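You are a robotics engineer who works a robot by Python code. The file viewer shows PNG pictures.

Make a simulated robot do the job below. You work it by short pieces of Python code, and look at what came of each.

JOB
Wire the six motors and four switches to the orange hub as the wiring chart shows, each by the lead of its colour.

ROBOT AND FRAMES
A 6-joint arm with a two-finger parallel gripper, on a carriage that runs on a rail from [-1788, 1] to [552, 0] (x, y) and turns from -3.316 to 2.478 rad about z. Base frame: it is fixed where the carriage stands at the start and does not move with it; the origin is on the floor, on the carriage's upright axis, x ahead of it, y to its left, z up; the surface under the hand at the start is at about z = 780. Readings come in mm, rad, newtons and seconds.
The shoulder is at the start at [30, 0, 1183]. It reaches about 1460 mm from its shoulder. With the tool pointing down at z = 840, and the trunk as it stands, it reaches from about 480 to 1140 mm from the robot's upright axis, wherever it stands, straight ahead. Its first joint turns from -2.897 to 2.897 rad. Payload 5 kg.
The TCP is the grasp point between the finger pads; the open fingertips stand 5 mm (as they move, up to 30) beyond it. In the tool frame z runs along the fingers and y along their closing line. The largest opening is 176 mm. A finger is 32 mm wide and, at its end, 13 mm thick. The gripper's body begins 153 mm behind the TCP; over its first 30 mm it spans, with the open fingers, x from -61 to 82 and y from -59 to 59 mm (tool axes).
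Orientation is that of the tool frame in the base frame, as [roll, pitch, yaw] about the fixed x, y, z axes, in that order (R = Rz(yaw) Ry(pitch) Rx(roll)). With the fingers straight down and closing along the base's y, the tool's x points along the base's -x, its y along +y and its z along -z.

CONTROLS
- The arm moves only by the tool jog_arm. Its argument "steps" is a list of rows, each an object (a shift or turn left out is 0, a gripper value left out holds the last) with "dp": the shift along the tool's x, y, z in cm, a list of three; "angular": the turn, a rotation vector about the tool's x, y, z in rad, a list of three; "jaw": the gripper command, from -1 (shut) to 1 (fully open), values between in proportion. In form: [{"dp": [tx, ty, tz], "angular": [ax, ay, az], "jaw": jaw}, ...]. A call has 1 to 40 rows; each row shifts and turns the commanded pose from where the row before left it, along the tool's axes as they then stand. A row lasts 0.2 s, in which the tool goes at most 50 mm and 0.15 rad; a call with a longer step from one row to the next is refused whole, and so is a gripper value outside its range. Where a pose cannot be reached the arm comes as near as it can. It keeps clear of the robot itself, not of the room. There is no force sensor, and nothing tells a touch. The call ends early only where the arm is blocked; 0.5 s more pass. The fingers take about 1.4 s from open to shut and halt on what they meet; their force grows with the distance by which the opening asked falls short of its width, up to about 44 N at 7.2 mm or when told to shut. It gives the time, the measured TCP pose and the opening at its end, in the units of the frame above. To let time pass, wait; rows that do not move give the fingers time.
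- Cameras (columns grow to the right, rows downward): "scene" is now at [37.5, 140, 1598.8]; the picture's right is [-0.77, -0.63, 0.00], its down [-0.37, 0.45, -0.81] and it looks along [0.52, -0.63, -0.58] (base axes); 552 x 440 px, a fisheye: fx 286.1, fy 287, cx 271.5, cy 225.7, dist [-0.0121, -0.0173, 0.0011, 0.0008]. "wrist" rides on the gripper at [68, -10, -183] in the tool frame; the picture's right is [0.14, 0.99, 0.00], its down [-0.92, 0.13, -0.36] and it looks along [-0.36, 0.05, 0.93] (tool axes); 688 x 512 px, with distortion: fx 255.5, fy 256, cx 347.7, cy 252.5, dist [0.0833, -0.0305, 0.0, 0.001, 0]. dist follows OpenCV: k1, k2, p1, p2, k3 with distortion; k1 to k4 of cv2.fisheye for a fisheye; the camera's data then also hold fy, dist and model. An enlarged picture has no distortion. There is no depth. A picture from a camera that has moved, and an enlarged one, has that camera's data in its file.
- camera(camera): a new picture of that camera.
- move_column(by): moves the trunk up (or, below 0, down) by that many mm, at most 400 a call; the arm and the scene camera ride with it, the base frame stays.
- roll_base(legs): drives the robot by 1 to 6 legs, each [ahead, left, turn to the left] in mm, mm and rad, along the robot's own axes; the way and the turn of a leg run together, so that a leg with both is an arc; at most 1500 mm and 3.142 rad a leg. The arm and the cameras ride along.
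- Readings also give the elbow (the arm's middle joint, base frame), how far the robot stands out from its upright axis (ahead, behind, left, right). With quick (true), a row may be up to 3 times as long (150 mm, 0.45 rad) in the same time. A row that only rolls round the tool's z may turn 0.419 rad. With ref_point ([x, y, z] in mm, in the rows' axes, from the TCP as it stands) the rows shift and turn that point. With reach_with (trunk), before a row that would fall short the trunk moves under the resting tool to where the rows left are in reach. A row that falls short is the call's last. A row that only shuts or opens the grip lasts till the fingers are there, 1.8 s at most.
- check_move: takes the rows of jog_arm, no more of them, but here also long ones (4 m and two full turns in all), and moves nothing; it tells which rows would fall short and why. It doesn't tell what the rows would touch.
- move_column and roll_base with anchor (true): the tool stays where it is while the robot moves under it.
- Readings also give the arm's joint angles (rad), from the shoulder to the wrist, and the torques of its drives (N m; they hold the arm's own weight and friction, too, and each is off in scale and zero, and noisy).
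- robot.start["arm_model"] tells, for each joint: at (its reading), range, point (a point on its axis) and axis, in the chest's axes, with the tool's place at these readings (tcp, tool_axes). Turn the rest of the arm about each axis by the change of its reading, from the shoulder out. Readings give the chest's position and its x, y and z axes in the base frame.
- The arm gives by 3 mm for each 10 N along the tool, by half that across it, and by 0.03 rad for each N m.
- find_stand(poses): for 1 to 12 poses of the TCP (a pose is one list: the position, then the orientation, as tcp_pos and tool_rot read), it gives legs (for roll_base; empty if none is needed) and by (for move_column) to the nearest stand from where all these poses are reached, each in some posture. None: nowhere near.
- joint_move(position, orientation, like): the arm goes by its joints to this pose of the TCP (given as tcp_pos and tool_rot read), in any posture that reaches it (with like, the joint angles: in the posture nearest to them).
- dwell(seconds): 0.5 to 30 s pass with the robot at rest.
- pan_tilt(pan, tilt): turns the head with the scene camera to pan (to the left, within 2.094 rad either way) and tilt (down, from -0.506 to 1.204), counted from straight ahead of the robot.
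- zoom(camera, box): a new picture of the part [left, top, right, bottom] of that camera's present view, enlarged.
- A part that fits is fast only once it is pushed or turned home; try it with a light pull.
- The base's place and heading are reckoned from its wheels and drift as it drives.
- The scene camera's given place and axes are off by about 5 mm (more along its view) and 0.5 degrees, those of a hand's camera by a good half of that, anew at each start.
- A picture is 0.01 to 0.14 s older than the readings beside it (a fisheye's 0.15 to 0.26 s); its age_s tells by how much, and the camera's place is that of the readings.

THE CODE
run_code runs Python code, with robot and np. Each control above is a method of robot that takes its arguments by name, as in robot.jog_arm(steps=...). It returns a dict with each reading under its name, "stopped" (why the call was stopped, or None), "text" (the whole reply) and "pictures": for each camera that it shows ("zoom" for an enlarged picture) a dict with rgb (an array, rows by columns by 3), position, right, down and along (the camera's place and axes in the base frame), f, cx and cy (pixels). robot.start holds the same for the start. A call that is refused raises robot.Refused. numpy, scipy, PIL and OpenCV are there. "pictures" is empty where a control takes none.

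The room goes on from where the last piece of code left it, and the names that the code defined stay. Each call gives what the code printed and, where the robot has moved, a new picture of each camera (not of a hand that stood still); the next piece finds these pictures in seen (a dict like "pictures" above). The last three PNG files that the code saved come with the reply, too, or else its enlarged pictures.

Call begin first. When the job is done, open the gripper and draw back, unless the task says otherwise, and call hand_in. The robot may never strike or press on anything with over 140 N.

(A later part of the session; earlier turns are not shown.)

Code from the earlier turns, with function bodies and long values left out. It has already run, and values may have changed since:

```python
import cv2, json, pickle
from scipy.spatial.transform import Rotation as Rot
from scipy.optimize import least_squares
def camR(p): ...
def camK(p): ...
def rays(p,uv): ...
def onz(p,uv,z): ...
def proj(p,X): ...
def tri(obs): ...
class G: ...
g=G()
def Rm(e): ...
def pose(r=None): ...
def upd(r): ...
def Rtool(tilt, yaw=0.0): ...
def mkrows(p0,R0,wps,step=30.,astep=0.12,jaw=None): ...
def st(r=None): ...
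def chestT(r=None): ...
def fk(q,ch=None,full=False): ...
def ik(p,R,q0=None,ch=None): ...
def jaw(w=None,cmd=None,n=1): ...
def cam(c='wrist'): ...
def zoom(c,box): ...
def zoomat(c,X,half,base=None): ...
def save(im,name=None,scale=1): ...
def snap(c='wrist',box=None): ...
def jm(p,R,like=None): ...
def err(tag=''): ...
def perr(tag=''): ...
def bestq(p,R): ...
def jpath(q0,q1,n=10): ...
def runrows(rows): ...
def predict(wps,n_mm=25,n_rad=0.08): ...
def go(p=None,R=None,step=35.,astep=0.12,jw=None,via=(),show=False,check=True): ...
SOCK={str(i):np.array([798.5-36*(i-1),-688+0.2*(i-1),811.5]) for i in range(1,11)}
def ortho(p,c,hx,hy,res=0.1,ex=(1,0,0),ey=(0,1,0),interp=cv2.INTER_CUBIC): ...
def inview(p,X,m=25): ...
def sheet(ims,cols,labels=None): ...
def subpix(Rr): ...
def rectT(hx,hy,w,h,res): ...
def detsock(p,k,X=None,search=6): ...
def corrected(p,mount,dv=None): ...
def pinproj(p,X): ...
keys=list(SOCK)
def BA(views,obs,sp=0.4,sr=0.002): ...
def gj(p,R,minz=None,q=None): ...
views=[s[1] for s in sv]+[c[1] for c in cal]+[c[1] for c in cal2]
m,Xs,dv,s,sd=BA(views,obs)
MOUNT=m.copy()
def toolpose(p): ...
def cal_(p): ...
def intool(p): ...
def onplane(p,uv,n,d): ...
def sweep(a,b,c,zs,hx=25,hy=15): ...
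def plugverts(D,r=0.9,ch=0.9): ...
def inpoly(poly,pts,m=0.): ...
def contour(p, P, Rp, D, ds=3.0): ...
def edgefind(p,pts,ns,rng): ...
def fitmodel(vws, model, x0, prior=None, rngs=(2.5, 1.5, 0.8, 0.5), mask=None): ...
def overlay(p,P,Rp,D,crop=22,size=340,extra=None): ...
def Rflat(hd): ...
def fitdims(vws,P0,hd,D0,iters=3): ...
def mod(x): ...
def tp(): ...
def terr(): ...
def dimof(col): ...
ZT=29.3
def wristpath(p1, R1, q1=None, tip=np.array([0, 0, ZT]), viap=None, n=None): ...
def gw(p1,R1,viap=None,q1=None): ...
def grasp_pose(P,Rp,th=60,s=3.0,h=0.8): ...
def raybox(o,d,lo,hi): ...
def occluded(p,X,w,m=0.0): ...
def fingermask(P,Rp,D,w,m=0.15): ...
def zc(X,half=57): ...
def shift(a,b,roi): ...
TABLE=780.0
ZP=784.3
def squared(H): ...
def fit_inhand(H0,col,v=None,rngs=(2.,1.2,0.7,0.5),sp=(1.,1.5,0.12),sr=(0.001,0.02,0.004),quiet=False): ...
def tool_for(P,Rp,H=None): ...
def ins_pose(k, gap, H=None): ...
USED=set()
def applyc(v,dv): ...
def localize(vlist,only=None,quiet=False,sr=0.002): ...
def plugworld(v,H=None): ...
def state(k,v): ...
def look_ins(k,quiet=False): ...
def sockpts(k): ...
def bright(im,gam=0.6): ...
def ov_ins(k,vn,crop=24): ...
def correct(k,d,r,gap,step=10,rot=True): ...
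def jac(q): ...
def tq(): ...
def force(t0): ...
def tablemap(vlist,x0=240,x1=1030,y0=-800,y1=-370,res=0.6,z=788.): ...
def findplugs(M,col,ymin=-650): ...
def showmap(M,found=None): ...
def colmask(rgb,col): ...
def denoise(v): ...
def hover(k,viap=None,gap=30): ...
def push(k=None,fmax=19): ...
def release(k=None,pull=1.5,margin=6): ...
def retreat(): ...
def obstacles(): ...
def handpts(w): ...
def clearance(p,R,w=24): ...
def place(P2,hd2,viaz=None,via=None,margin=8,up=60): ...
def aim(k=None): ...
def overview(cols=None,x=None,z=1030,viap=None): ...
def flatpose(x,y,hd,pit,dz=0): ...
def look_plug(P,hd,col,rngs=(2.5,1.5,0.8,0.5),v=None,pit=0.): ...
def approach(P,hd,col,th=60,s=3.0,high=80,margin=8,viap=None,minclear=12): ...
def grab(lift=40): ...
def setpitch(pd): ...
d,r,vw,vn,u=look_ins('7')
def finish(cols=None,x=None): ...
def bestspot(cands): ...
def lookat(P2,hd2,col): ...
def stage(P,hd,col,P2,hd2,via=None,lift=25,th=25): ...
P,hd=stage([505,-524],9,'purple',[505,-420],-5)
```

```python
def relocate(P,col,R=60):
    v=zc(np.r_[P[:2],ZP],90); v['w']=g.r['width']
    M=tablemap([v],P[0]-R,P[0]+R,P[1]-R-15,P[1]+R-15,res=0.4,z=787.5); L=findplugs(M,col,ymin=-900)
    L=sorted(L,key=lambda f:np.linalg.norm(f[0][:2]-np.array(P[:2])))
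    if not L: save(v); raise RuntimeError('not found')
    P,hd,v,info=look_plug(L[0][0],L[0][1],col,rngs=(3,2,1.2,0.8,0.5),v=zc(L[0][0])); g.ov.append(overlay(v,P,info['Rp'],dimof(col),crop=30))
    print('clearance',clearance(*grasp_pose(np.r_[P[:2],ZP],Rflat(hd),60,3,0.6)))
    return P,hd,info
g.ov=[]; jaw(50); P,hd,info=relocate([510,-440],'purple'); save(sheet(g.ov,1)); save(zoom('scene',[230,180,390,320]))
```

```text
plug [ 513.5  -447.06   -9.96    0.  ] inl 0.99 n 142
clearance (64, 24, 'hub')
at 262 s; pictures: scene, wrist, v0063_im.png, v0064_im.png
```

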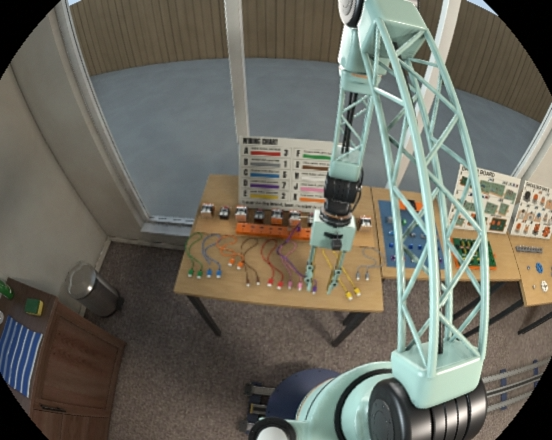

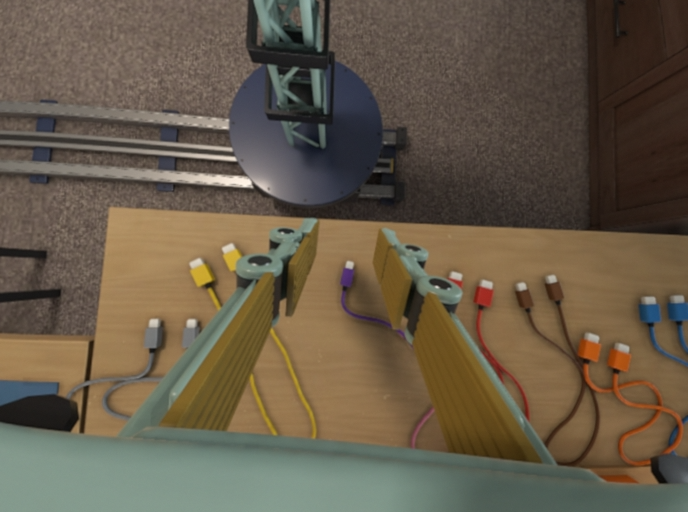

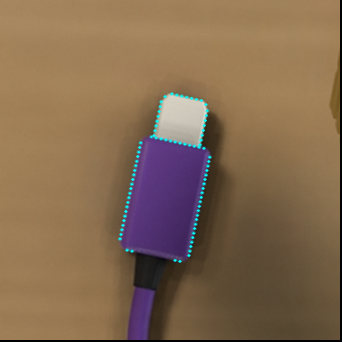

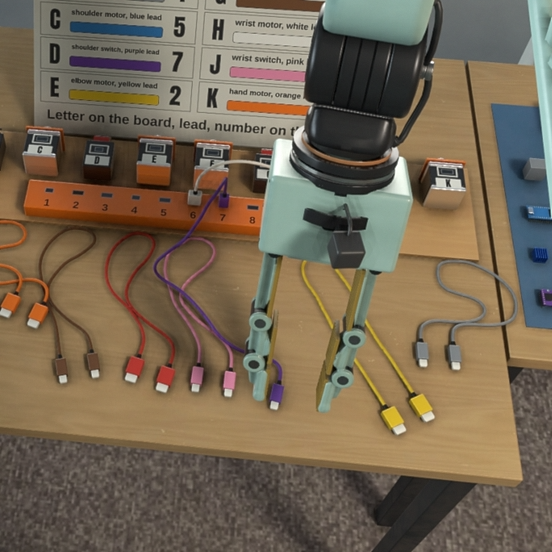

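```python
def stage(P,hd,col,P2,hd2,via=None,lift=25,th=25):
    approach(np.r_[P[:2],ZP],hd,col,th=th,s=0); grab(lift=lift); place(P2,hd2,via=via,up=60); jaw(60)
    try: P,hd,info=relocate(P2,col)
    finally: save(sheet(g.ov,5))
    if info['inl']<0.7: raise RuntimeError('check staged plug')
    return P,hd
approach(P,hd,'purple'); grab()
hover('D',viap=[[560,-520,890],[690,-620,905],[740,-720,895]])
save(zoom('scene',[200,180,370,320]))
```

```text
clearance (64, 24, 'hub')
plug [ 513.03 -446.99  -10.02    0.  ] inl 0.98 n 133
plug [ 513.66 -446.42   -9.89    0.  ] inl 0.92 n 133
plug [ 513.41 -446.74   -9.99    0.  ] inl 0.90 n 133
plug [ 513.11 -446.96   -9.9     0.  ] inl 0.86 n 132
in tool [-3.64  0.3  43.13] want [-4.34 -0.05 42.2 ] dtq [-1.24  0.32  0.07 -0.22  0.11  0.05]
width 12.2
inhand d [ 0.06  0.22 -0.02  0.    0.49 -0.02] inl 1.00 n 52
inhand d [ 0.06  0.21  0.01  0.    1.34 -0.01] inl 1.00 n 52
H [-3.84  0.06 43.07] pitch 60.7
inhand d [ 0.01 -0.04  0.02 -0.   -0.63 -0.22] inl 1.00 n 52
loc ['C', 'D', 'E', 'D'] [ 0.05 -0.12 -0.1 ] [ 0.3 -0.2  0.1] res mm 0.062
D tip off [ 0.95  1.24 32.75] rot mrad [ 0.2 -4.5 -2.9]
at 277 s; pictures: scene, wrist, v0065_im.png, v0066_im.png, v0067_im.png
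```

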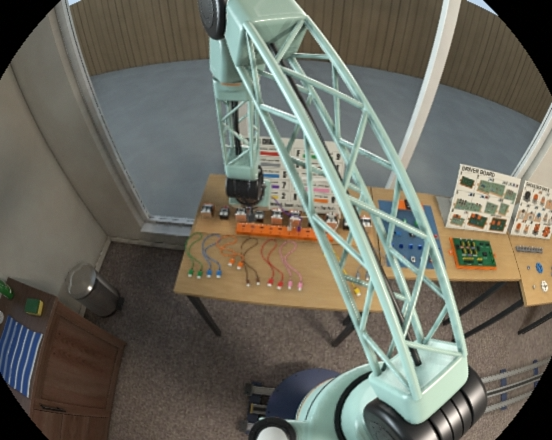

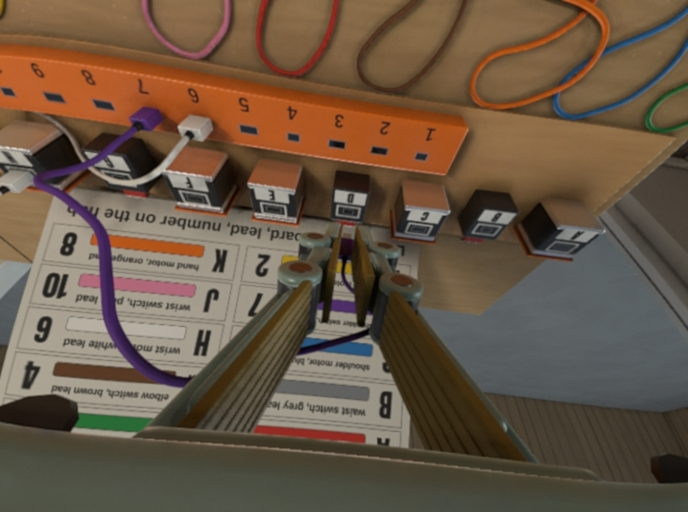

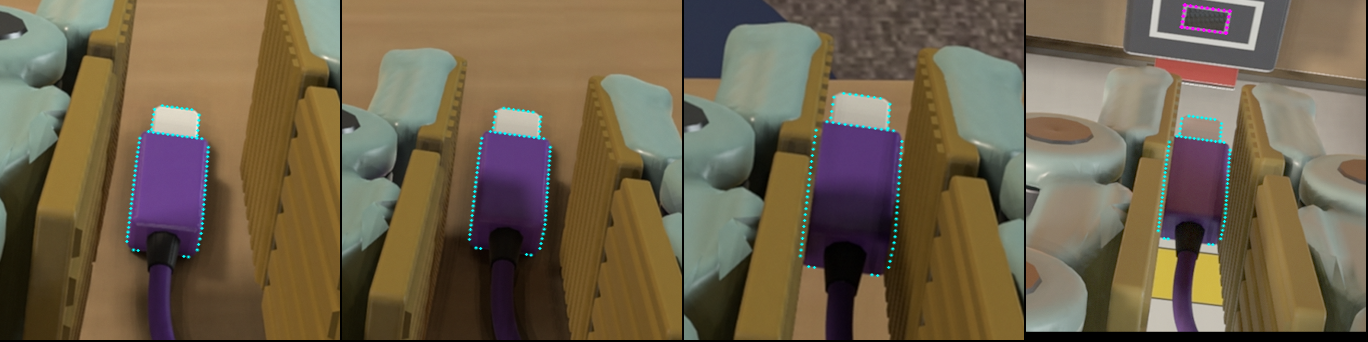

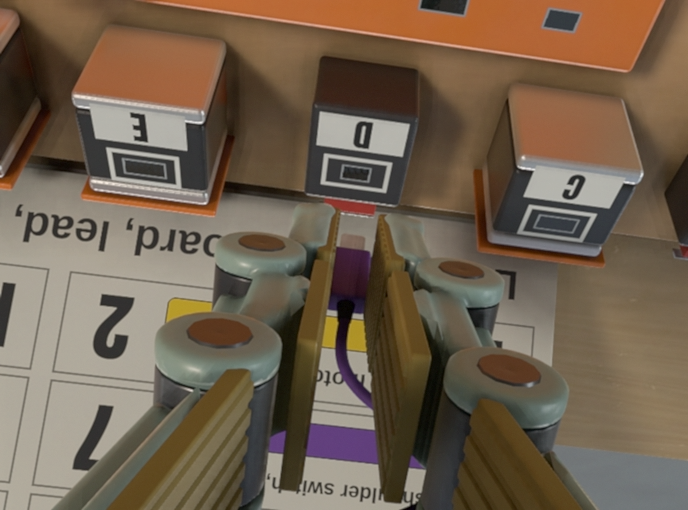

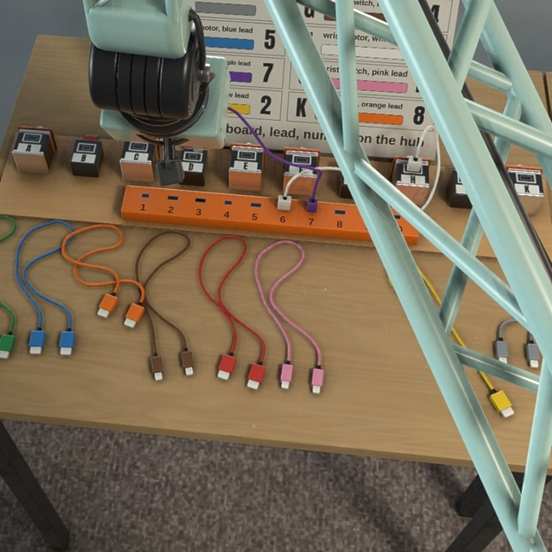

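```python
finish(x=640); save(zoom('scene',[215,170,375,310]))
```

```text
loc ['1', '2', '3', 'E'] [-0.42  0.5   1.04] [-1.   1.5 -1.4] res mm 0.019
D tip off [-0.71  0.34  8.29] rot mrad [0.2 6.1 5.8]
loc ['1', '2', '3', 'E'] [-0.13 -1.07 -0.08] [-1.5  0.5 -1.2] res mm 0.020
D tip off [-0.62 -0.64  2.08] rot mrad [0.8 6.  5.1]
-2 [-0.09 -0.24 -1.5 ] F [-1.5  2.5  4.3] ['1', '2', '3', '4', 'E']
-5 [-0.15 -0.25 -2.89] F [-0.6  2.2  8.3] ['1', '2', '3', '4', 'C', 'E']
-8 [-1.11 -0.28 -4.88] F [ 1.7 -0.1  6.2] ['1', '2', '3', '4', 'E']
-11 [-0.7  -1.3  -8.21] F [1.8 2.9 9.1] ['1', '2', '3', '4', 'C', 'E']
-13.5 [-1.55 -0.26 -9.05] F [ 0.5  0.2 10.7] ['1', '2', '3', '4', 'E']
-15.5 [-0.31 -1.02 -7.79] F [ 1.3  3.8 20. ] ['1', '2', '3', '4', 'C', 'E']
pull [-0.36  0.12 -9.  ] F [-0.3  1.  -3.1]
red [([635.0, -456.0], -12, 53, 19.4, 14.9), ([670.0, -464.0], -13, 55, 19.4, 14.9)]
grey [([316.0, -515.0], 0, 56, 20.4, 16.2), ([351.0, -514.0], 3, 68, 20.8, 16.3)]
blue [([894.0, -472.0], 0, 54, 20.4, 18.6), ([858.0, -475.0], 5, 44, 20.2, 18.2)]
yellow [([383.0, -434.0], 30, 58, 19.1, 17.0), ([351.0, -452.0], 29, 55, 19.9, 17.1)]
green [([929.0, -463.0], 0, 45, 21.0, 19.2), ([965.0, -464.0], 0, 34, 20.4, 19.8)]
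brown [([746.0, -454.0], 17, 62, 19.8, 13.1), ([712.0, -464.0], 18, 64, 19.5, 12.5)]
pink [([564.0, -458.0], -3, 65, 20.4, 12.3), ([599.0, -460.0], 0, 68, 20.4, 12.0)]
orange [([787.0, -518.0], -14, 52, 20.2, 17.8), ([822.0, -528.0], -14, 45, 20.4, 18.3)]
at 295 s; pictures: scene, wrist, v0068_im.png, v0069_im.png, v0070_im.png
```

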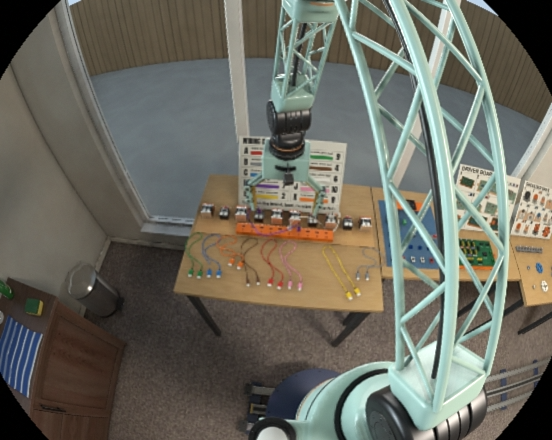

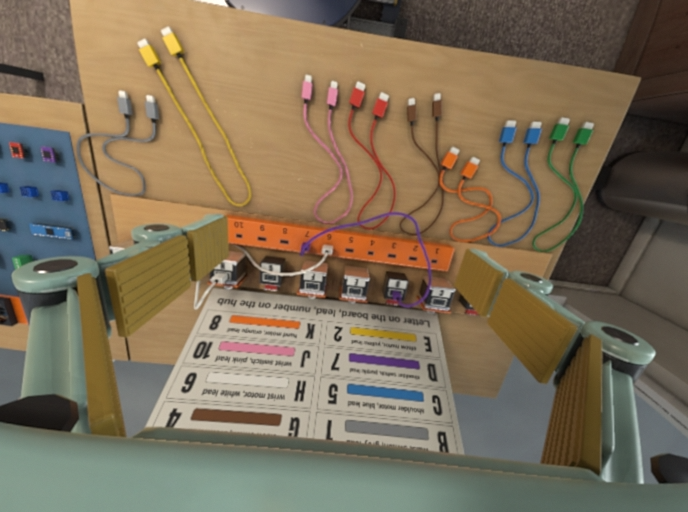

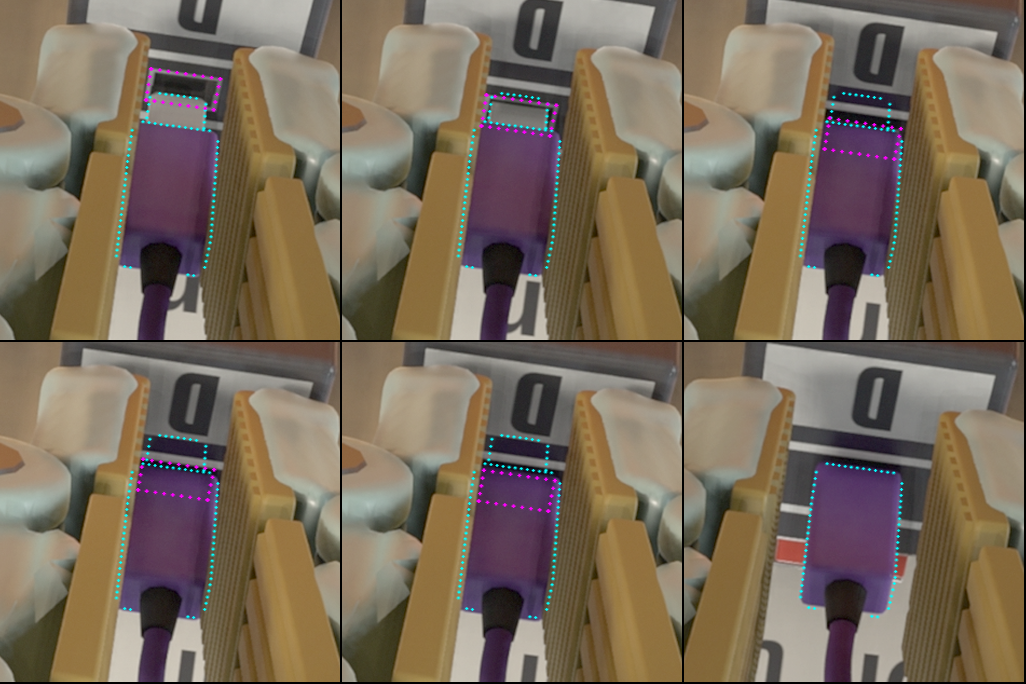

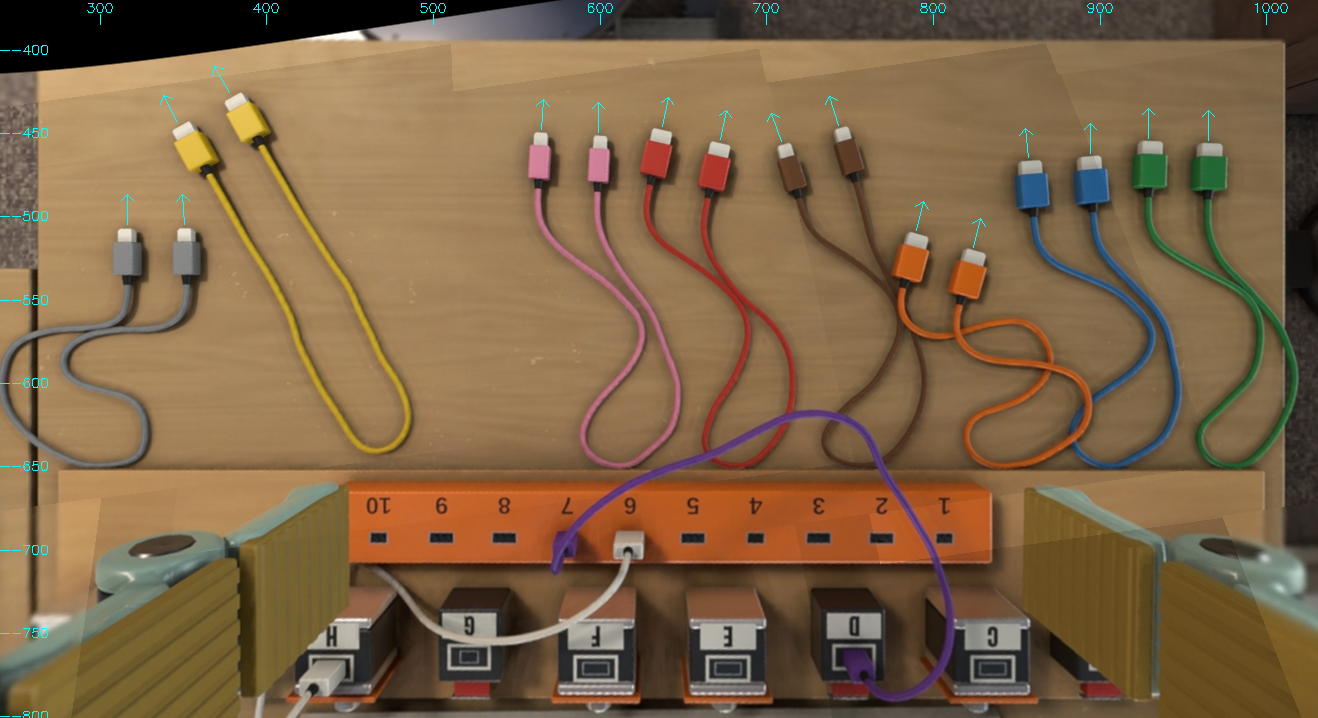

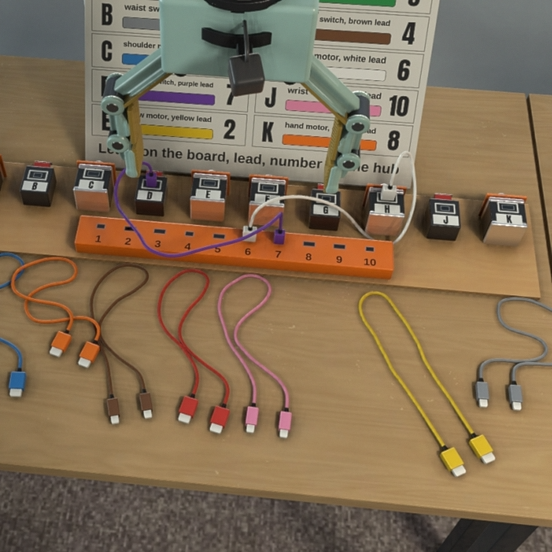

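```python
def localize(vlist,only=None,quiet=False,sr=0.002):
    ob=[]
    for v in vlist:
        for k in keys:
            if k in USED or (only and k not in only) or not inview(v,SOCK[k],22): continue
            ex,ey=(9,5) if k.isdigit() else (13,8)
            cs=SOCK[k]+np.array([[sx*ex,sy*ey,0] for sx in(-1,0,1) for sy in(-1,1)])
            if occluded(v,cs,g.r['width']).any() or not all(inview(v,c,1) for c in cs): continue
            X,s_=detsock(v,k,search=3.5)
            if s_>(0.935 if k.isdigit() else 0.8) and np.abs(X-SOCK[k]).max()<3.3: ob.append((v,k,proj(v,X)[0]))
    ob+=extra_obs(vlist)
    if not ob: return None,[]
    def solve(ob):
        def f(x):
            return np.concatenate([(pinproj(applyc(v,x),FEAT[k] if k in FEAT else SOCK[k])[0]-uv)/v['f']*np.linalg.norm((FEAT[k] if k in FEAT else SOCK[k])-v['position'])/0.06 for v,k,uv in ob]+[x[:3]/0.7,x[3:]/sr])
        s=least_squares(f,np.zeros(6),x_scale=[1,1,1,.005,.005,.005]); return s,2*s.cost
    s,c=solve(ob)
    while len(ob)>=3 and c>14+2*len(ob):
        alt=[solve(ob[:i]+ob[i+1:]) for i in range(len(ob))]; i=int(np.argmin([a[1] for a in alt])); ob=ob[:i]+ob[i+1:]; s,c=alt[i]
    if not quiet: print('loc',[o[1] for o in ob],s.x[:3].round(2),(s.x[3:]*1000).round(1),'chi2 %.1f'%c)
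    return s.x,[o[1] for o in ob]
FEAT={}
def extra_obs(vlist): return []
def aim(k=None):
    k=k or g.k; d,r=g.last; g.ov=[]
    correct(k,np.r_[0.6*d[:2],d[2]],0.4*r,10)
    d,r,vw,vn,u=look_ins(k)
    correct(k,np.r_[0.5*d[:2],d[2]],r,2.8,rot=False)
    d,r,vw,vn,u=look_ins(k); g.ov.append(ov_ins(k,vn))
    if np.hypot(d[0],d[1])>0.9 and u:
        correct(k,np.r_[0.6*d[:2],d[2]],r,2.8,rot=False); d,r,vw,vn,u=look_ins(k)
    g.last=(np.r_[0.4*d[:2],d[2]],r); g.vn=vn; g.u=u
bestspot([([490,-425],0),([470,-425],-5),([510,-420],0)])
P,hd=stage([564,-458],-3,'pink',[495,-425],5)
approach(P,hd,'pink'); grab()
hover('10',viap=[[490,-520,880],[475,-640,885]])
```

```text
[490, -425] 0 (85, 35, 'plug7')
[470, -425] -5 (83, 35, 'hub')
[510, -420] 0 (89, 30, 'plug7')
clearance (263, 122, 'plug6')
plug [ 564.78 -456.51   -3.23    0.  ] inl 1.00 n 137
plug [ 565.03 -455.9    -3.34    0.  ] inl 1.00 n 137
plug [ 563.48 -455.68   -3.32    0.  ] inl 1.00 n 137
plug [ 563.93 -456.69   -3.2     0.  ] inl 1.00 n 138
in tool [ 3.76 -0.07 34.55] want [ 3.67 -0.04 34.44] dtq [ 0.03  0.53 -0.55  0.17 -0.04 -0.01]
width 12.0
inhand d [-0.23 -0.02  0.01  0.01  0.97  1.06] inl 0.98 n 62
inhand d [-0.2  -0.02  0.02  0.    1.72  1.37] inl 0.95 n 62
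H [ 3.77 -0.19 34.59] pitch 26.0
plug [ 496.29 -423.57    0.88    0.  ] inl 1.00 n 138
clearance (86, 31, 'plug7')
clearance (86, 31, 'plug7')
plug [ 495.83 -423.43    0.93    0.  ] inl 1.00 n 134
plug [ 495.65 -425.01    0.9     0.  ] inl 1.00 n 133
plug [ 496.3  -424.16    0.83    0.  ] inl 1.00 n 133
plug [ 494.97 -424.3     0.96    0.  ] inl 1.00 n 131
in tool [-5.1  -0.68 41.12] want [-4.34 -0.08 42.2 ] dtq [ 0.56  0.65 -0.26  0.05 -0.03 -0.13]
width 12.0
inhand d [ 0.17 -0.46 -0.02  0.02  0.26 -0.16] inl 0.98 n 52
inhand d [ 0.16 -0.48 -0.    0.02  0.26 -0.18] inl 1.00 n 52
H [-4.65  0.16 41.26] pitch 60.2
inhand d [-0.01 -0.04 -0.01 -0.01 -0.55 -0.08] inl 0.96 n 51
loc ['9', '10', 'J', '9', '10'] [0.51 0.46 0.94] [-0.5  0.8  0.7] chi2 6.9
10 tip off [ 0.65  1.92 30.97] rot mrad [-1.2  3.9 -0.1]
at 326 s; pictures: scene, wrist, v0071_im.png, v0072_im.png, v0073_im.png
```

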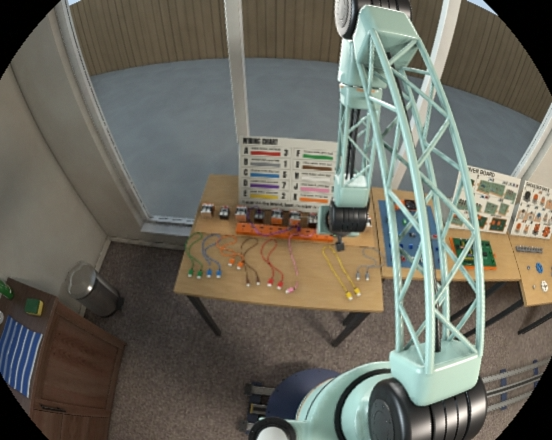

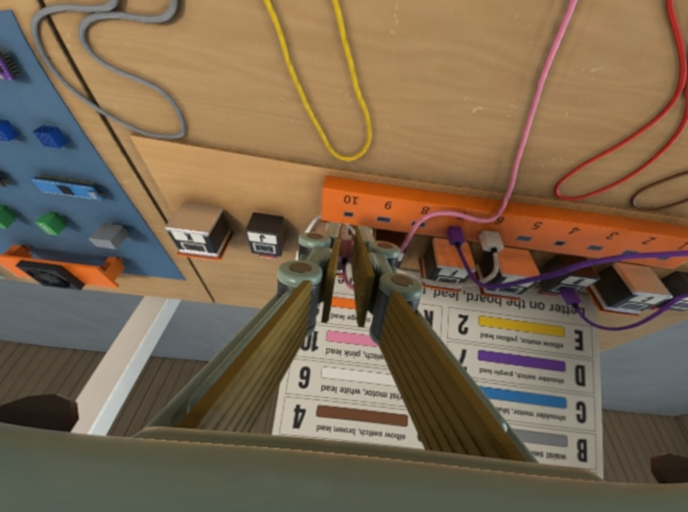

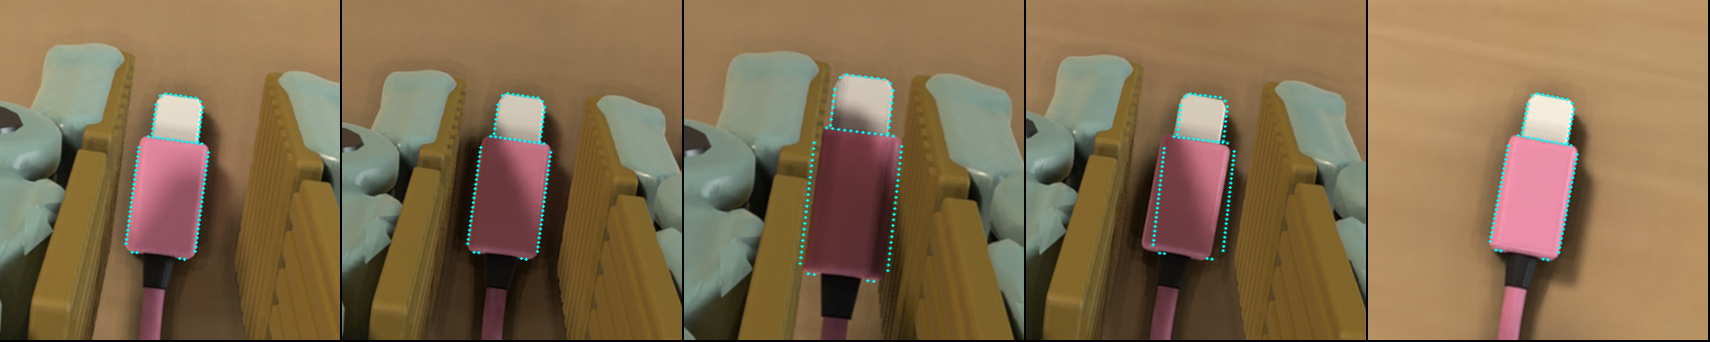

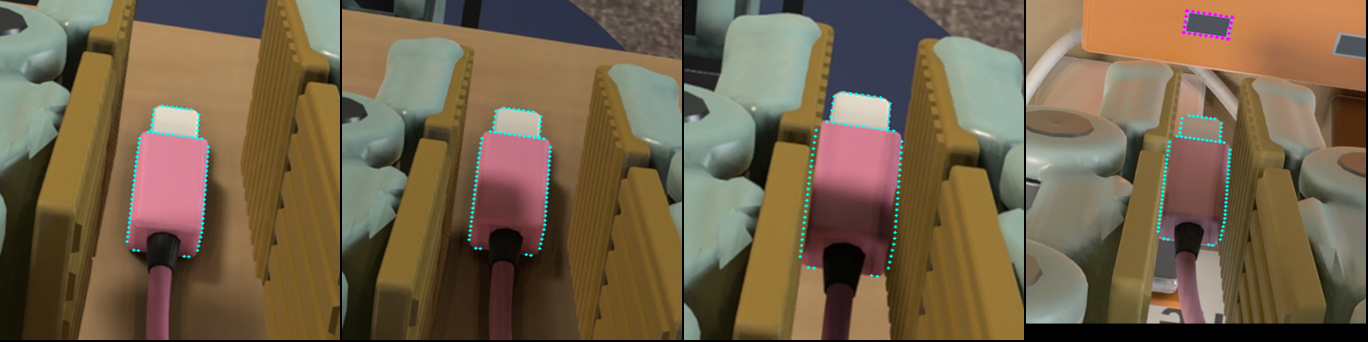

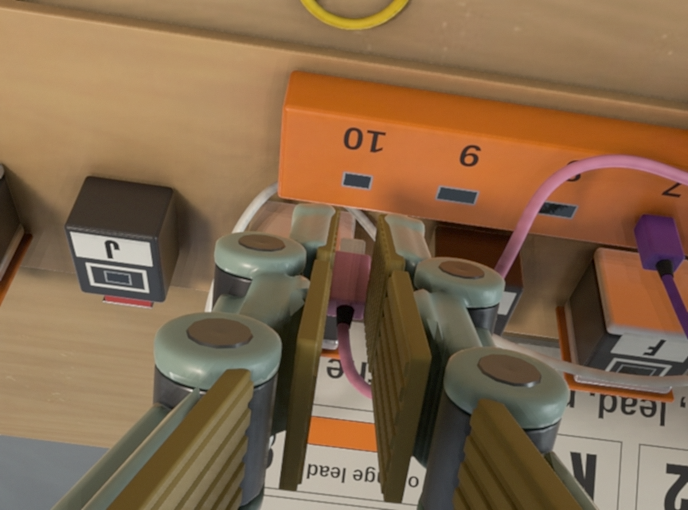

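```python
vc=[corrected(v,MOUNT,dv[i]) for i,v in enumerate(views)]
TPL={}; ims=[]
for k in keys:
    c=SOCK[k]+([0,17.5,0] if k.isdigit() else [0,14.5,0]); L=[]
    for v in vc:
        if all(inview(v,c+[sx*8,sy*8,0],2) for sx in(-1,1) for sy in(-1,1)):
            o=ortho(v,c,6.0,6.6,0.15).astype(np.float32)[...,0]; L.append(o/np.percentile(o,75))
    T=np.median(L,0).astype(np.float32); TPL['L'+k]=T; FEAT['L'+k]=c; ims.append(np.repeat(np.clip(T*200,0,255).astype(np.uint8)[...,None],3,2))
save(sheet(ims,10))
def extra_obs(vlist):
    ob=[]
    for v in vlist:
        for k,c in FEAT.items():
            cs=c+np.array([[sx*5.5,sy*6.5,0] for sx in(-1,1) for sy in(-1,1)])
            if not all(inview(v,x,2) for x in cs): continue
            T=TPL[k]; hx=6.0
            if occluded(v,cs,g.r['width']).any():
                cs=c+np.array([[sx*3.9,sy*6.5,0] for sx in(-1,1) for sy in(-1,1)])
                if occluded(v,cs,g.r['width']).any(): continue
                T=T[:,14:-14]; hx=3.9
            o=ortho(v,c,hx+3,6.6+3,0.15).astype(np.float32)[...,0]
            Rr=cv2.matchTemplate(o,T,cv2.TM_CCOEFF_NORMED); i,j,s_=subpix(Rr)
            d=np.array([(i-(Rr.shape[1]-1)/2)*0.15,-(j-(Rr.shape[0]-1)/2)*0.15,0])
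            if s_>0.88 and np.abs(d).max()<2.8: ob.append((v,k,proj(v,c+d)[0]))
    return ob
d,r,vw,vn,u=look_ins('10'); g.last=(d,r)
finish(['pink'],x=560)
```

```text
loc ['9', '10', 'J', '9', '10', 'L8', 'L9', 'L10', 'LF', 'LJ', 'L9'] [0.45 0.55 0.89] [-0.7  0.3  0.4] chi2 13.1
10 tip off [ 0.6   1.98 30.96] rot mrad [-0.8  3.5 -0.5]
loc ['J', 'L9', 'L10', 'LJ', 'L9', 'L10'] [-0.42  1.08  0.17] [ 0.4  1.3 -0.1] chi2 5.4
10 tip off [-0.52  0.18  9.44] rot mrad [-0.2  4.7 -1.3]
loc ['J', 'L9', 'LJ', 'L9'] [ 0.32 -0.48 -0.35] [-0.3  0.1  2.1] chi2 3.0
10 tip off [0.44 0.31 3.78] rot mrad [-2.2  2.5  0.2]
-2 [-0.55 -0.12 -1.28] F [0.1 2.8 3. ] ['8', 'J', 'L8', 'L9', 'LJ', 'L9']
-5 [-0.44 -0.13 -2.47] F [-0.4  4.7  9.6] ['8', 'J', 'L8', 'L9', 'LJ', 'L9']
-8 [-0.18 -0.09 -4.13] F [ 1.7  3.3 11. ] ['8', 'J', 'L8', 'LJ', 'L10']
-11 [-0.07 -0.06 -7.94] F [ 0.4  2.8 10.1] ['8', 'J', 'L8', 'L10', 'LJ', 'L10']
-13.5 [-0.09 -0.1  -8.4 ] F [ 1.2  3.7 15.6] ['8', 'J', 'L8', 'LJ']
-15.5 [-0.06 -0.15 -8.5 ] F [ 0.3  4.  20.6] ['8', 'J', 'L8', 'L10', 'LJ', 'L10']
pull [-0.03 -0.12 -8.45] F [-0.2  2.1 -2.7]
Traceback (most recent call last):
  File "code44", line 28, in <module>
    finish(['pink'],x=560)
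    ~~~~~~^^^^^^^^^^^^^^^^
  File "code38", line 9, in finish
    if dep<-7.6: release(); retreat(); return overview(cols,x)
                            ~~~~~~~^^
  File "code35", line 35, in retreat
    p,R=g.cmd; go(p-R[:,2]*25+[0,25,0],step=10,check=False); go(g.cmd[0]+[0,25,50],step=20)
                                                             ~~^^^^^^^^^^^^^^^^^^^^^^^^^^^^
  File "code13", line 27, in go
    if qs is None: raise RuntimeError('path: '+msg)
                   ^^^^^^^^^^^^^^^^^^^^^^^^^^^^^^^^
RuntimeError: path: unreachable [-0.17  1.    0.    2.57  0.11 -0.93  0.09]
at 337 s; pictures: scene, wrist, v0074_im.png, v0075_im.png
```

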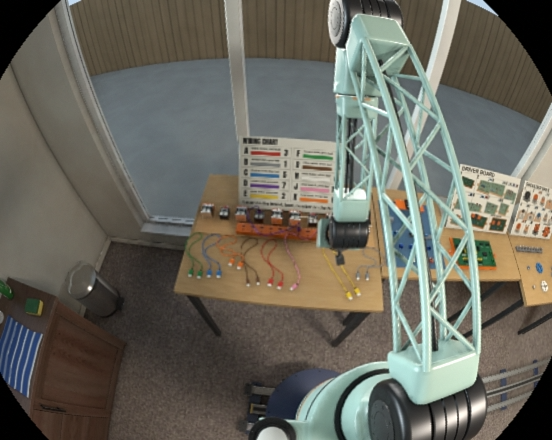

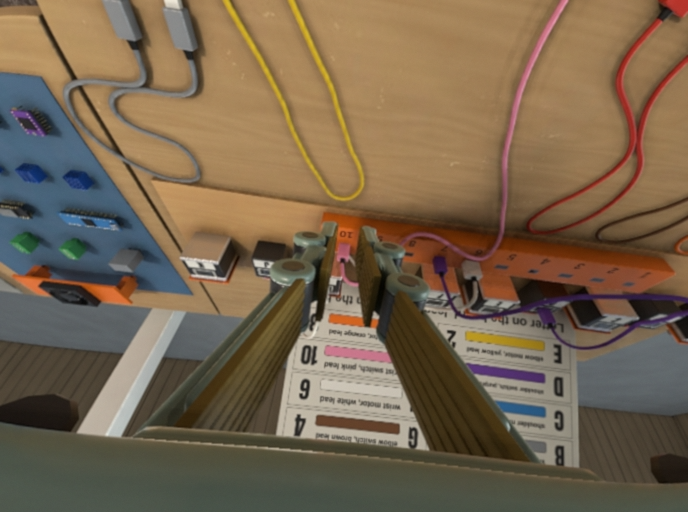

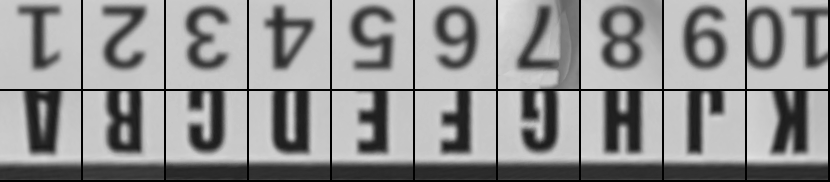

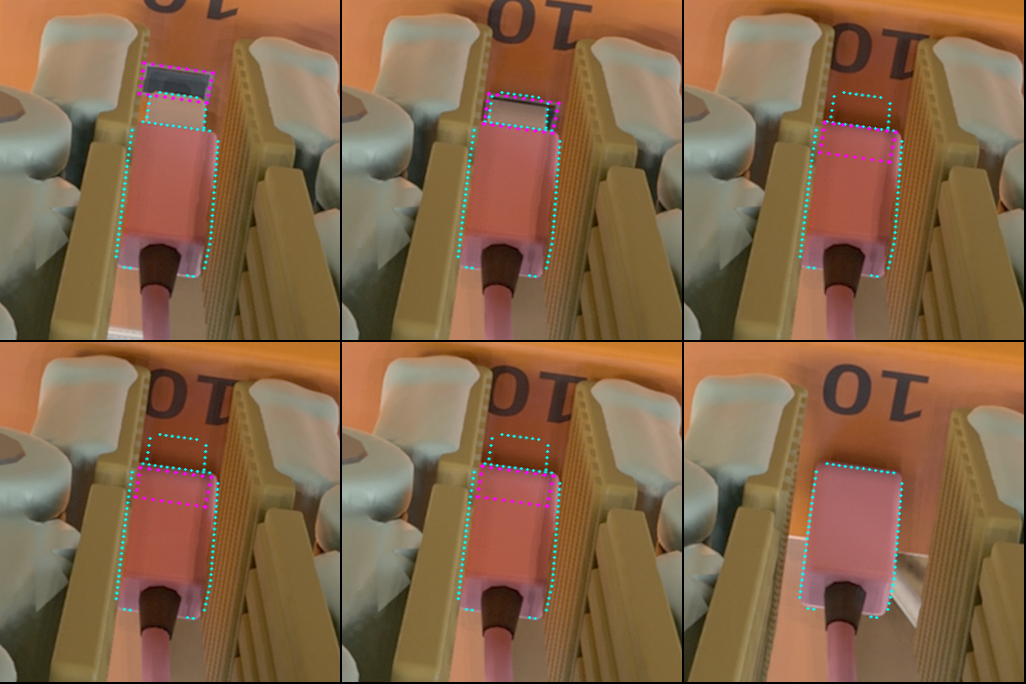

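```python
def retreat(first=True):
    p,R=g.cmd
    if first: go(p-R[:,2]*25+[0,22,0],step=10,check=False)
    p,R=g.cmd; tip=p+R[:,2]*ZT; R2=Rtool(-17); gw(tip+[0,25,60]-R2[:,2]*ZT,R2)
retreat(False); overview(['pink'],x=560); save(zoom('scene',[235,180,395,320]))
```

```text
pink [([590.0, -454.0], -45, 75, 20.4, 11.5)]
at 343 s; pictures: scene, wrist, v0076_im.png, v0077_im.png
```

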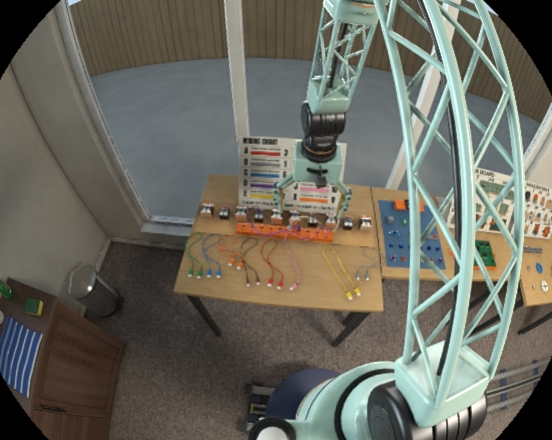

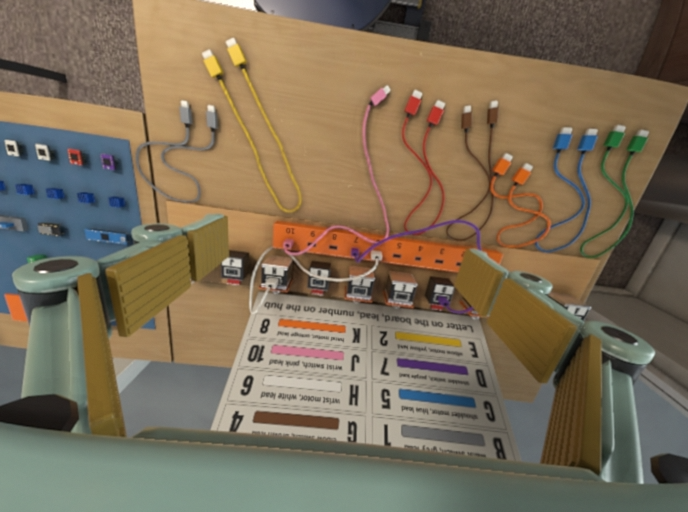

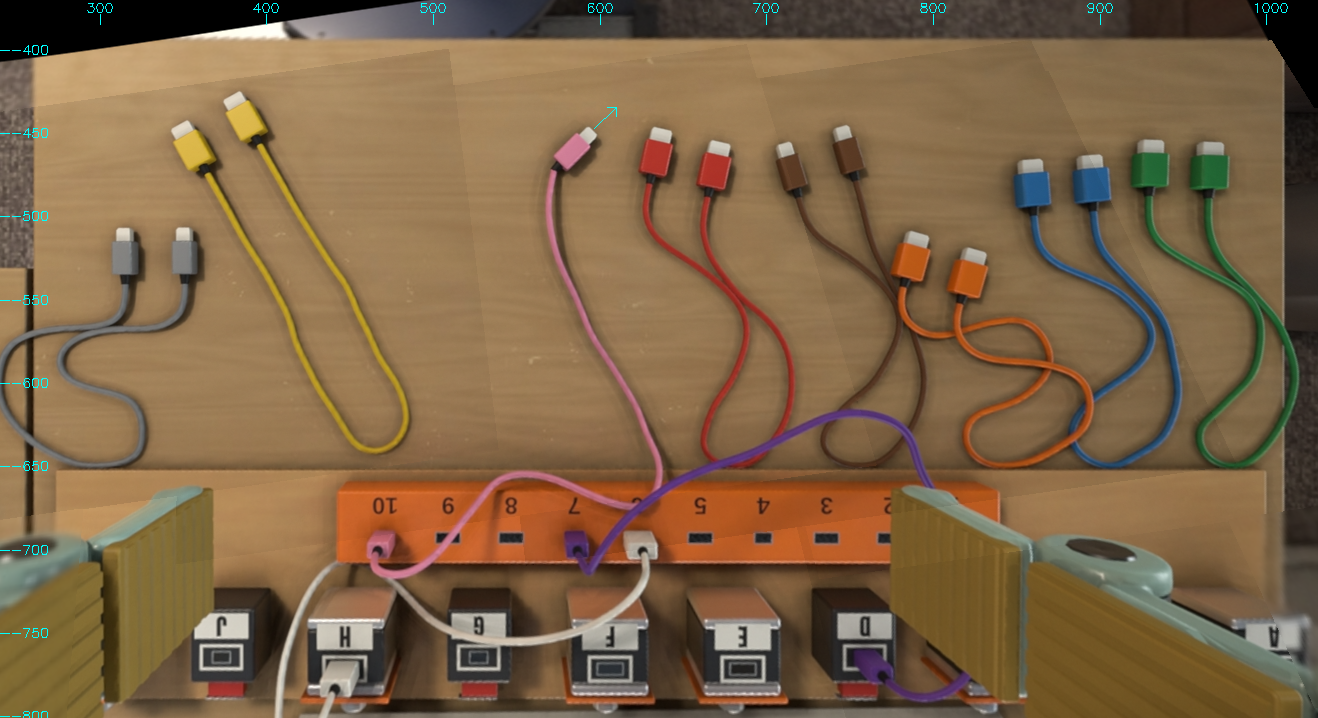

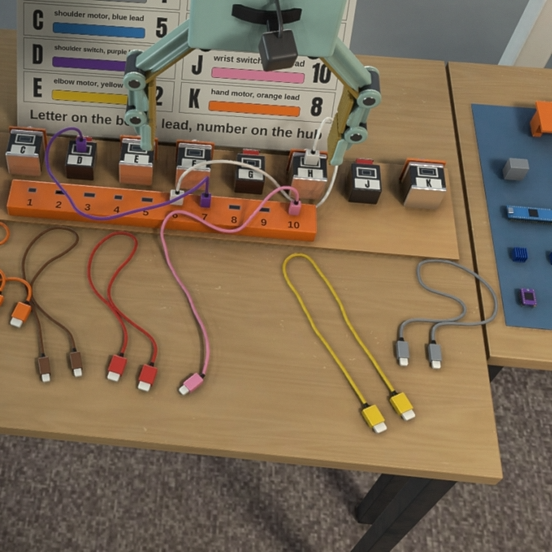

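```python
approach(np.array([590,-454,ZP]),-45,'pink'); grab()
hover('J',viap=[[480,-480,860],[400,-560,870],[385,-700,890]])
save(zoom('scene',[255,180,405,320]))
```

```text
clearance (147, 25, 'plug10')
plug [ 589.84 -453.66  -45.14    0.  ] inl 0.99 n 134
plug [ 590.19 -454.79  -45.07    0.  ] inl 1.00 n 133
plug [ 589.88 -452.58  -44.97    0.  ] inl 1.00 n 133
plug [ 591.18 -453.77  -45.06    0.  ] inl 1.00 n 132
in tool [-5.04 -0.12 42.26] want [-4.34  0.05 42.2 ] dtq [ 0.5  -0.53  1.13 -0.04 -0.04 -0.05]
width 11.9
inhand d [-0.09 -0.25 -0.01  0.   -0.55  0.09] inl 1.00 n 51
inhand d [-0.09 -0.26  0.02  0.   -0.03  0.07] inl 1.00 n 51
H [-4.8  -0.09 42.36] pitch 60.0
inhand d [-0.05 -0.08  0.02 -0.    0.17 -0.2 ] inl 0.90 n 52
loc ['J', 'K', 'J', 'LH', 'LJ', 'LK'] [0.27 1.   0.49] [ 1.6 -0.2  0.4] chi2 5.6
J tip off [ 0.97  0.51 32.03] rot mrad [ 2.8  2.3 -1.1]
at 359 s; pictures: scene, wrist, v0078_im.png, v0079_im.png, v0080_im.png
```

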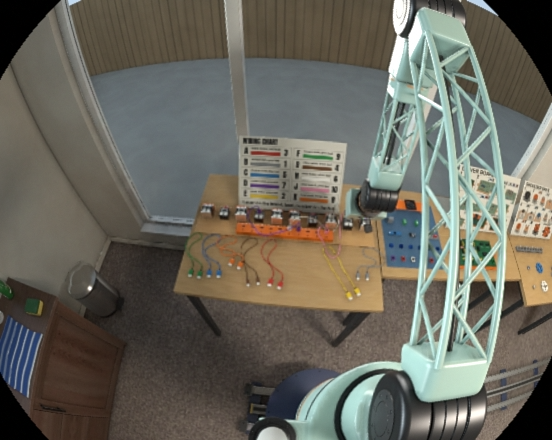

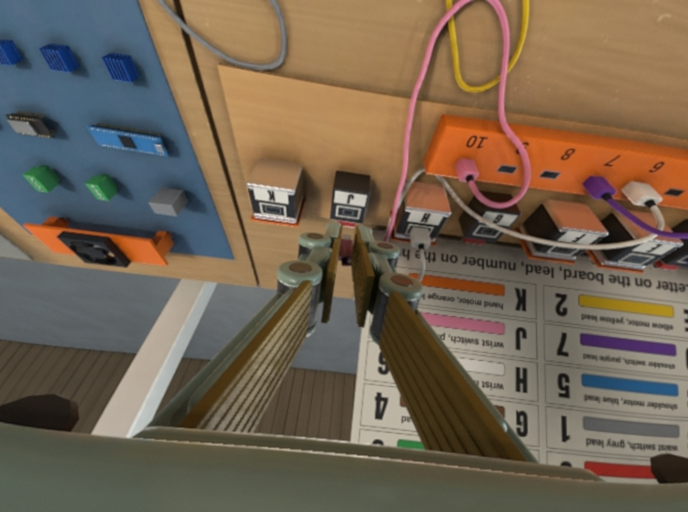

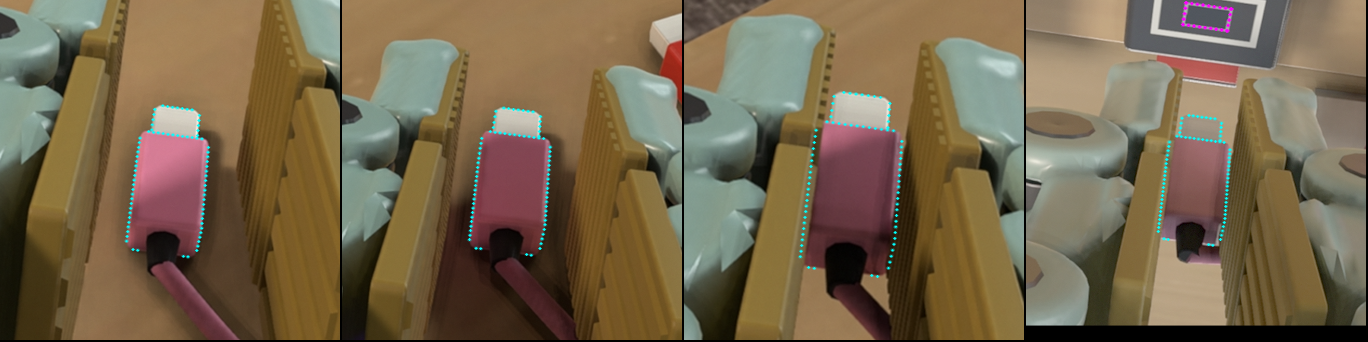

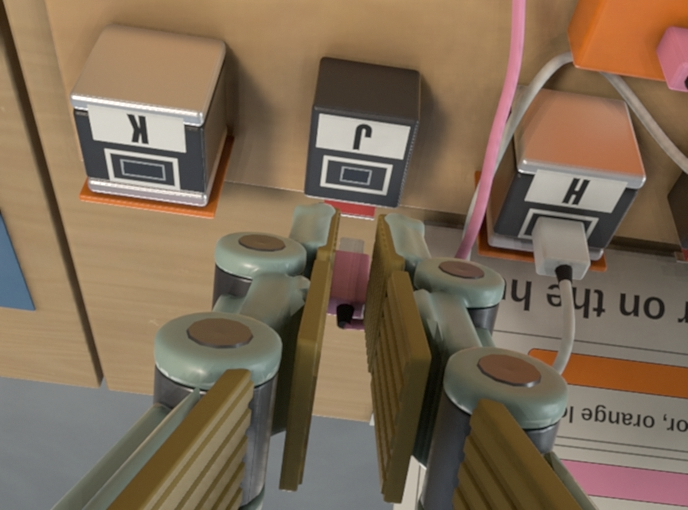

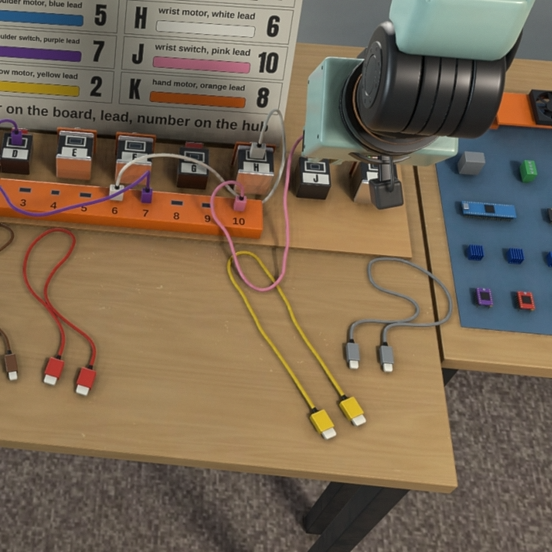

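```python
finish(x=580); save(zoom('scene',[235,180,395,320]))
```

```text
loc ['K', 'LH', 'LJ', 'LK', 'LJ'] [-0.08 -0.01  0.  ] [-0.3  1.2  1. ] chi2 2.5
J tip off [ 0.8   1.19 10.25] rot mrad [-5.1  0.2 -0.3]
loc ['K', 'LH', 'LK'] [-0.87  0.53  0.7 ] [-0.2  2.  -0.4] chi2 4.3
J tip off [-0.43 -0.39  1.83] rot mrad [-4.5  2.1 -2.2]
-2 [ 0.21  0.31 -1.02] F [-0.5 -3.2  0.3] ['K', 'LH', 'LJ', 'LK', 'LJ']
-5 [ 0.29  0.32 -2.86] F [-0.6 -2.8  3.9] ['K', 'LH', 'LJ', 'LK', 'LJ']
-8 [ 0.25  0.54 -4.24] F [-0.6 -2.7  8.1] ['LH', 'LJ', 'LK', 'LJ']
-11 [ 0.05  0.51 -7.85] F [ 0.9 -3.3  5.5] ['LH', 'LJ', 'LK', 'LJ']
-13.5 [ 0.    0.42 -8.42] F [-0.7 -1.  13.1] ['LH', 'LJ', 'LK', 'LJ']
-15.5 [ 0.    0.39 -8.56] F [ 0.2 -1.  17.9] ['LH', 'LJ', 'LK', 'LJ']
-17.5 [ 0.01  0.31 -8.6 ] F [ 1.8 -0.7 24.2] ['LH', 'LJ', 'LK', 'LJ']
pull [-0.03  0.58 -8.45] F [ 0.  -3.9 -7.5]
red [([636.0, -455.0], -13, 54, 19.7, 15.1), ([671.0, -463.0], -12, 51, 20.0, 15.2)]
grey [([316.0, -514.0], 0, 72, 21.0, 15.6), ([352.0, -514.0], 0, 68, 21.0, 15.0)]
blue [([896.0, -472.0], 4, 45, 20.4, 20.0), ([860.0, -474.0], 5, 45, 20.1, 19.4)]
yellow [([383.0, -434.0], 29, 55, 19.2, 16.6), ([352.0, -451.0], 30, 52, 19.4, 16.5)]
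green [([931.0, -462.0], 0, 38, 20.4, 20.4), ([967.0, -464.0], 0, 39, 20.4, 21.0)]
brown [([1010.0, -398.0], 110, -66, 18.4, 23.4), ([747.0, -454.0], 18, 57, 19.7, 14.0), ([713.0, -464.0], 15, 70, 20.0, 13.5)]
orange [([789.0, -518.0], -14, 52, 20.7, 18.9), ([824.0, -528.0], -16, 51, 20.9, 19.5)]
at 377 s; pictures: scene, wrist, v0081_im.png, v0082_im.png, v0083_im.png
```

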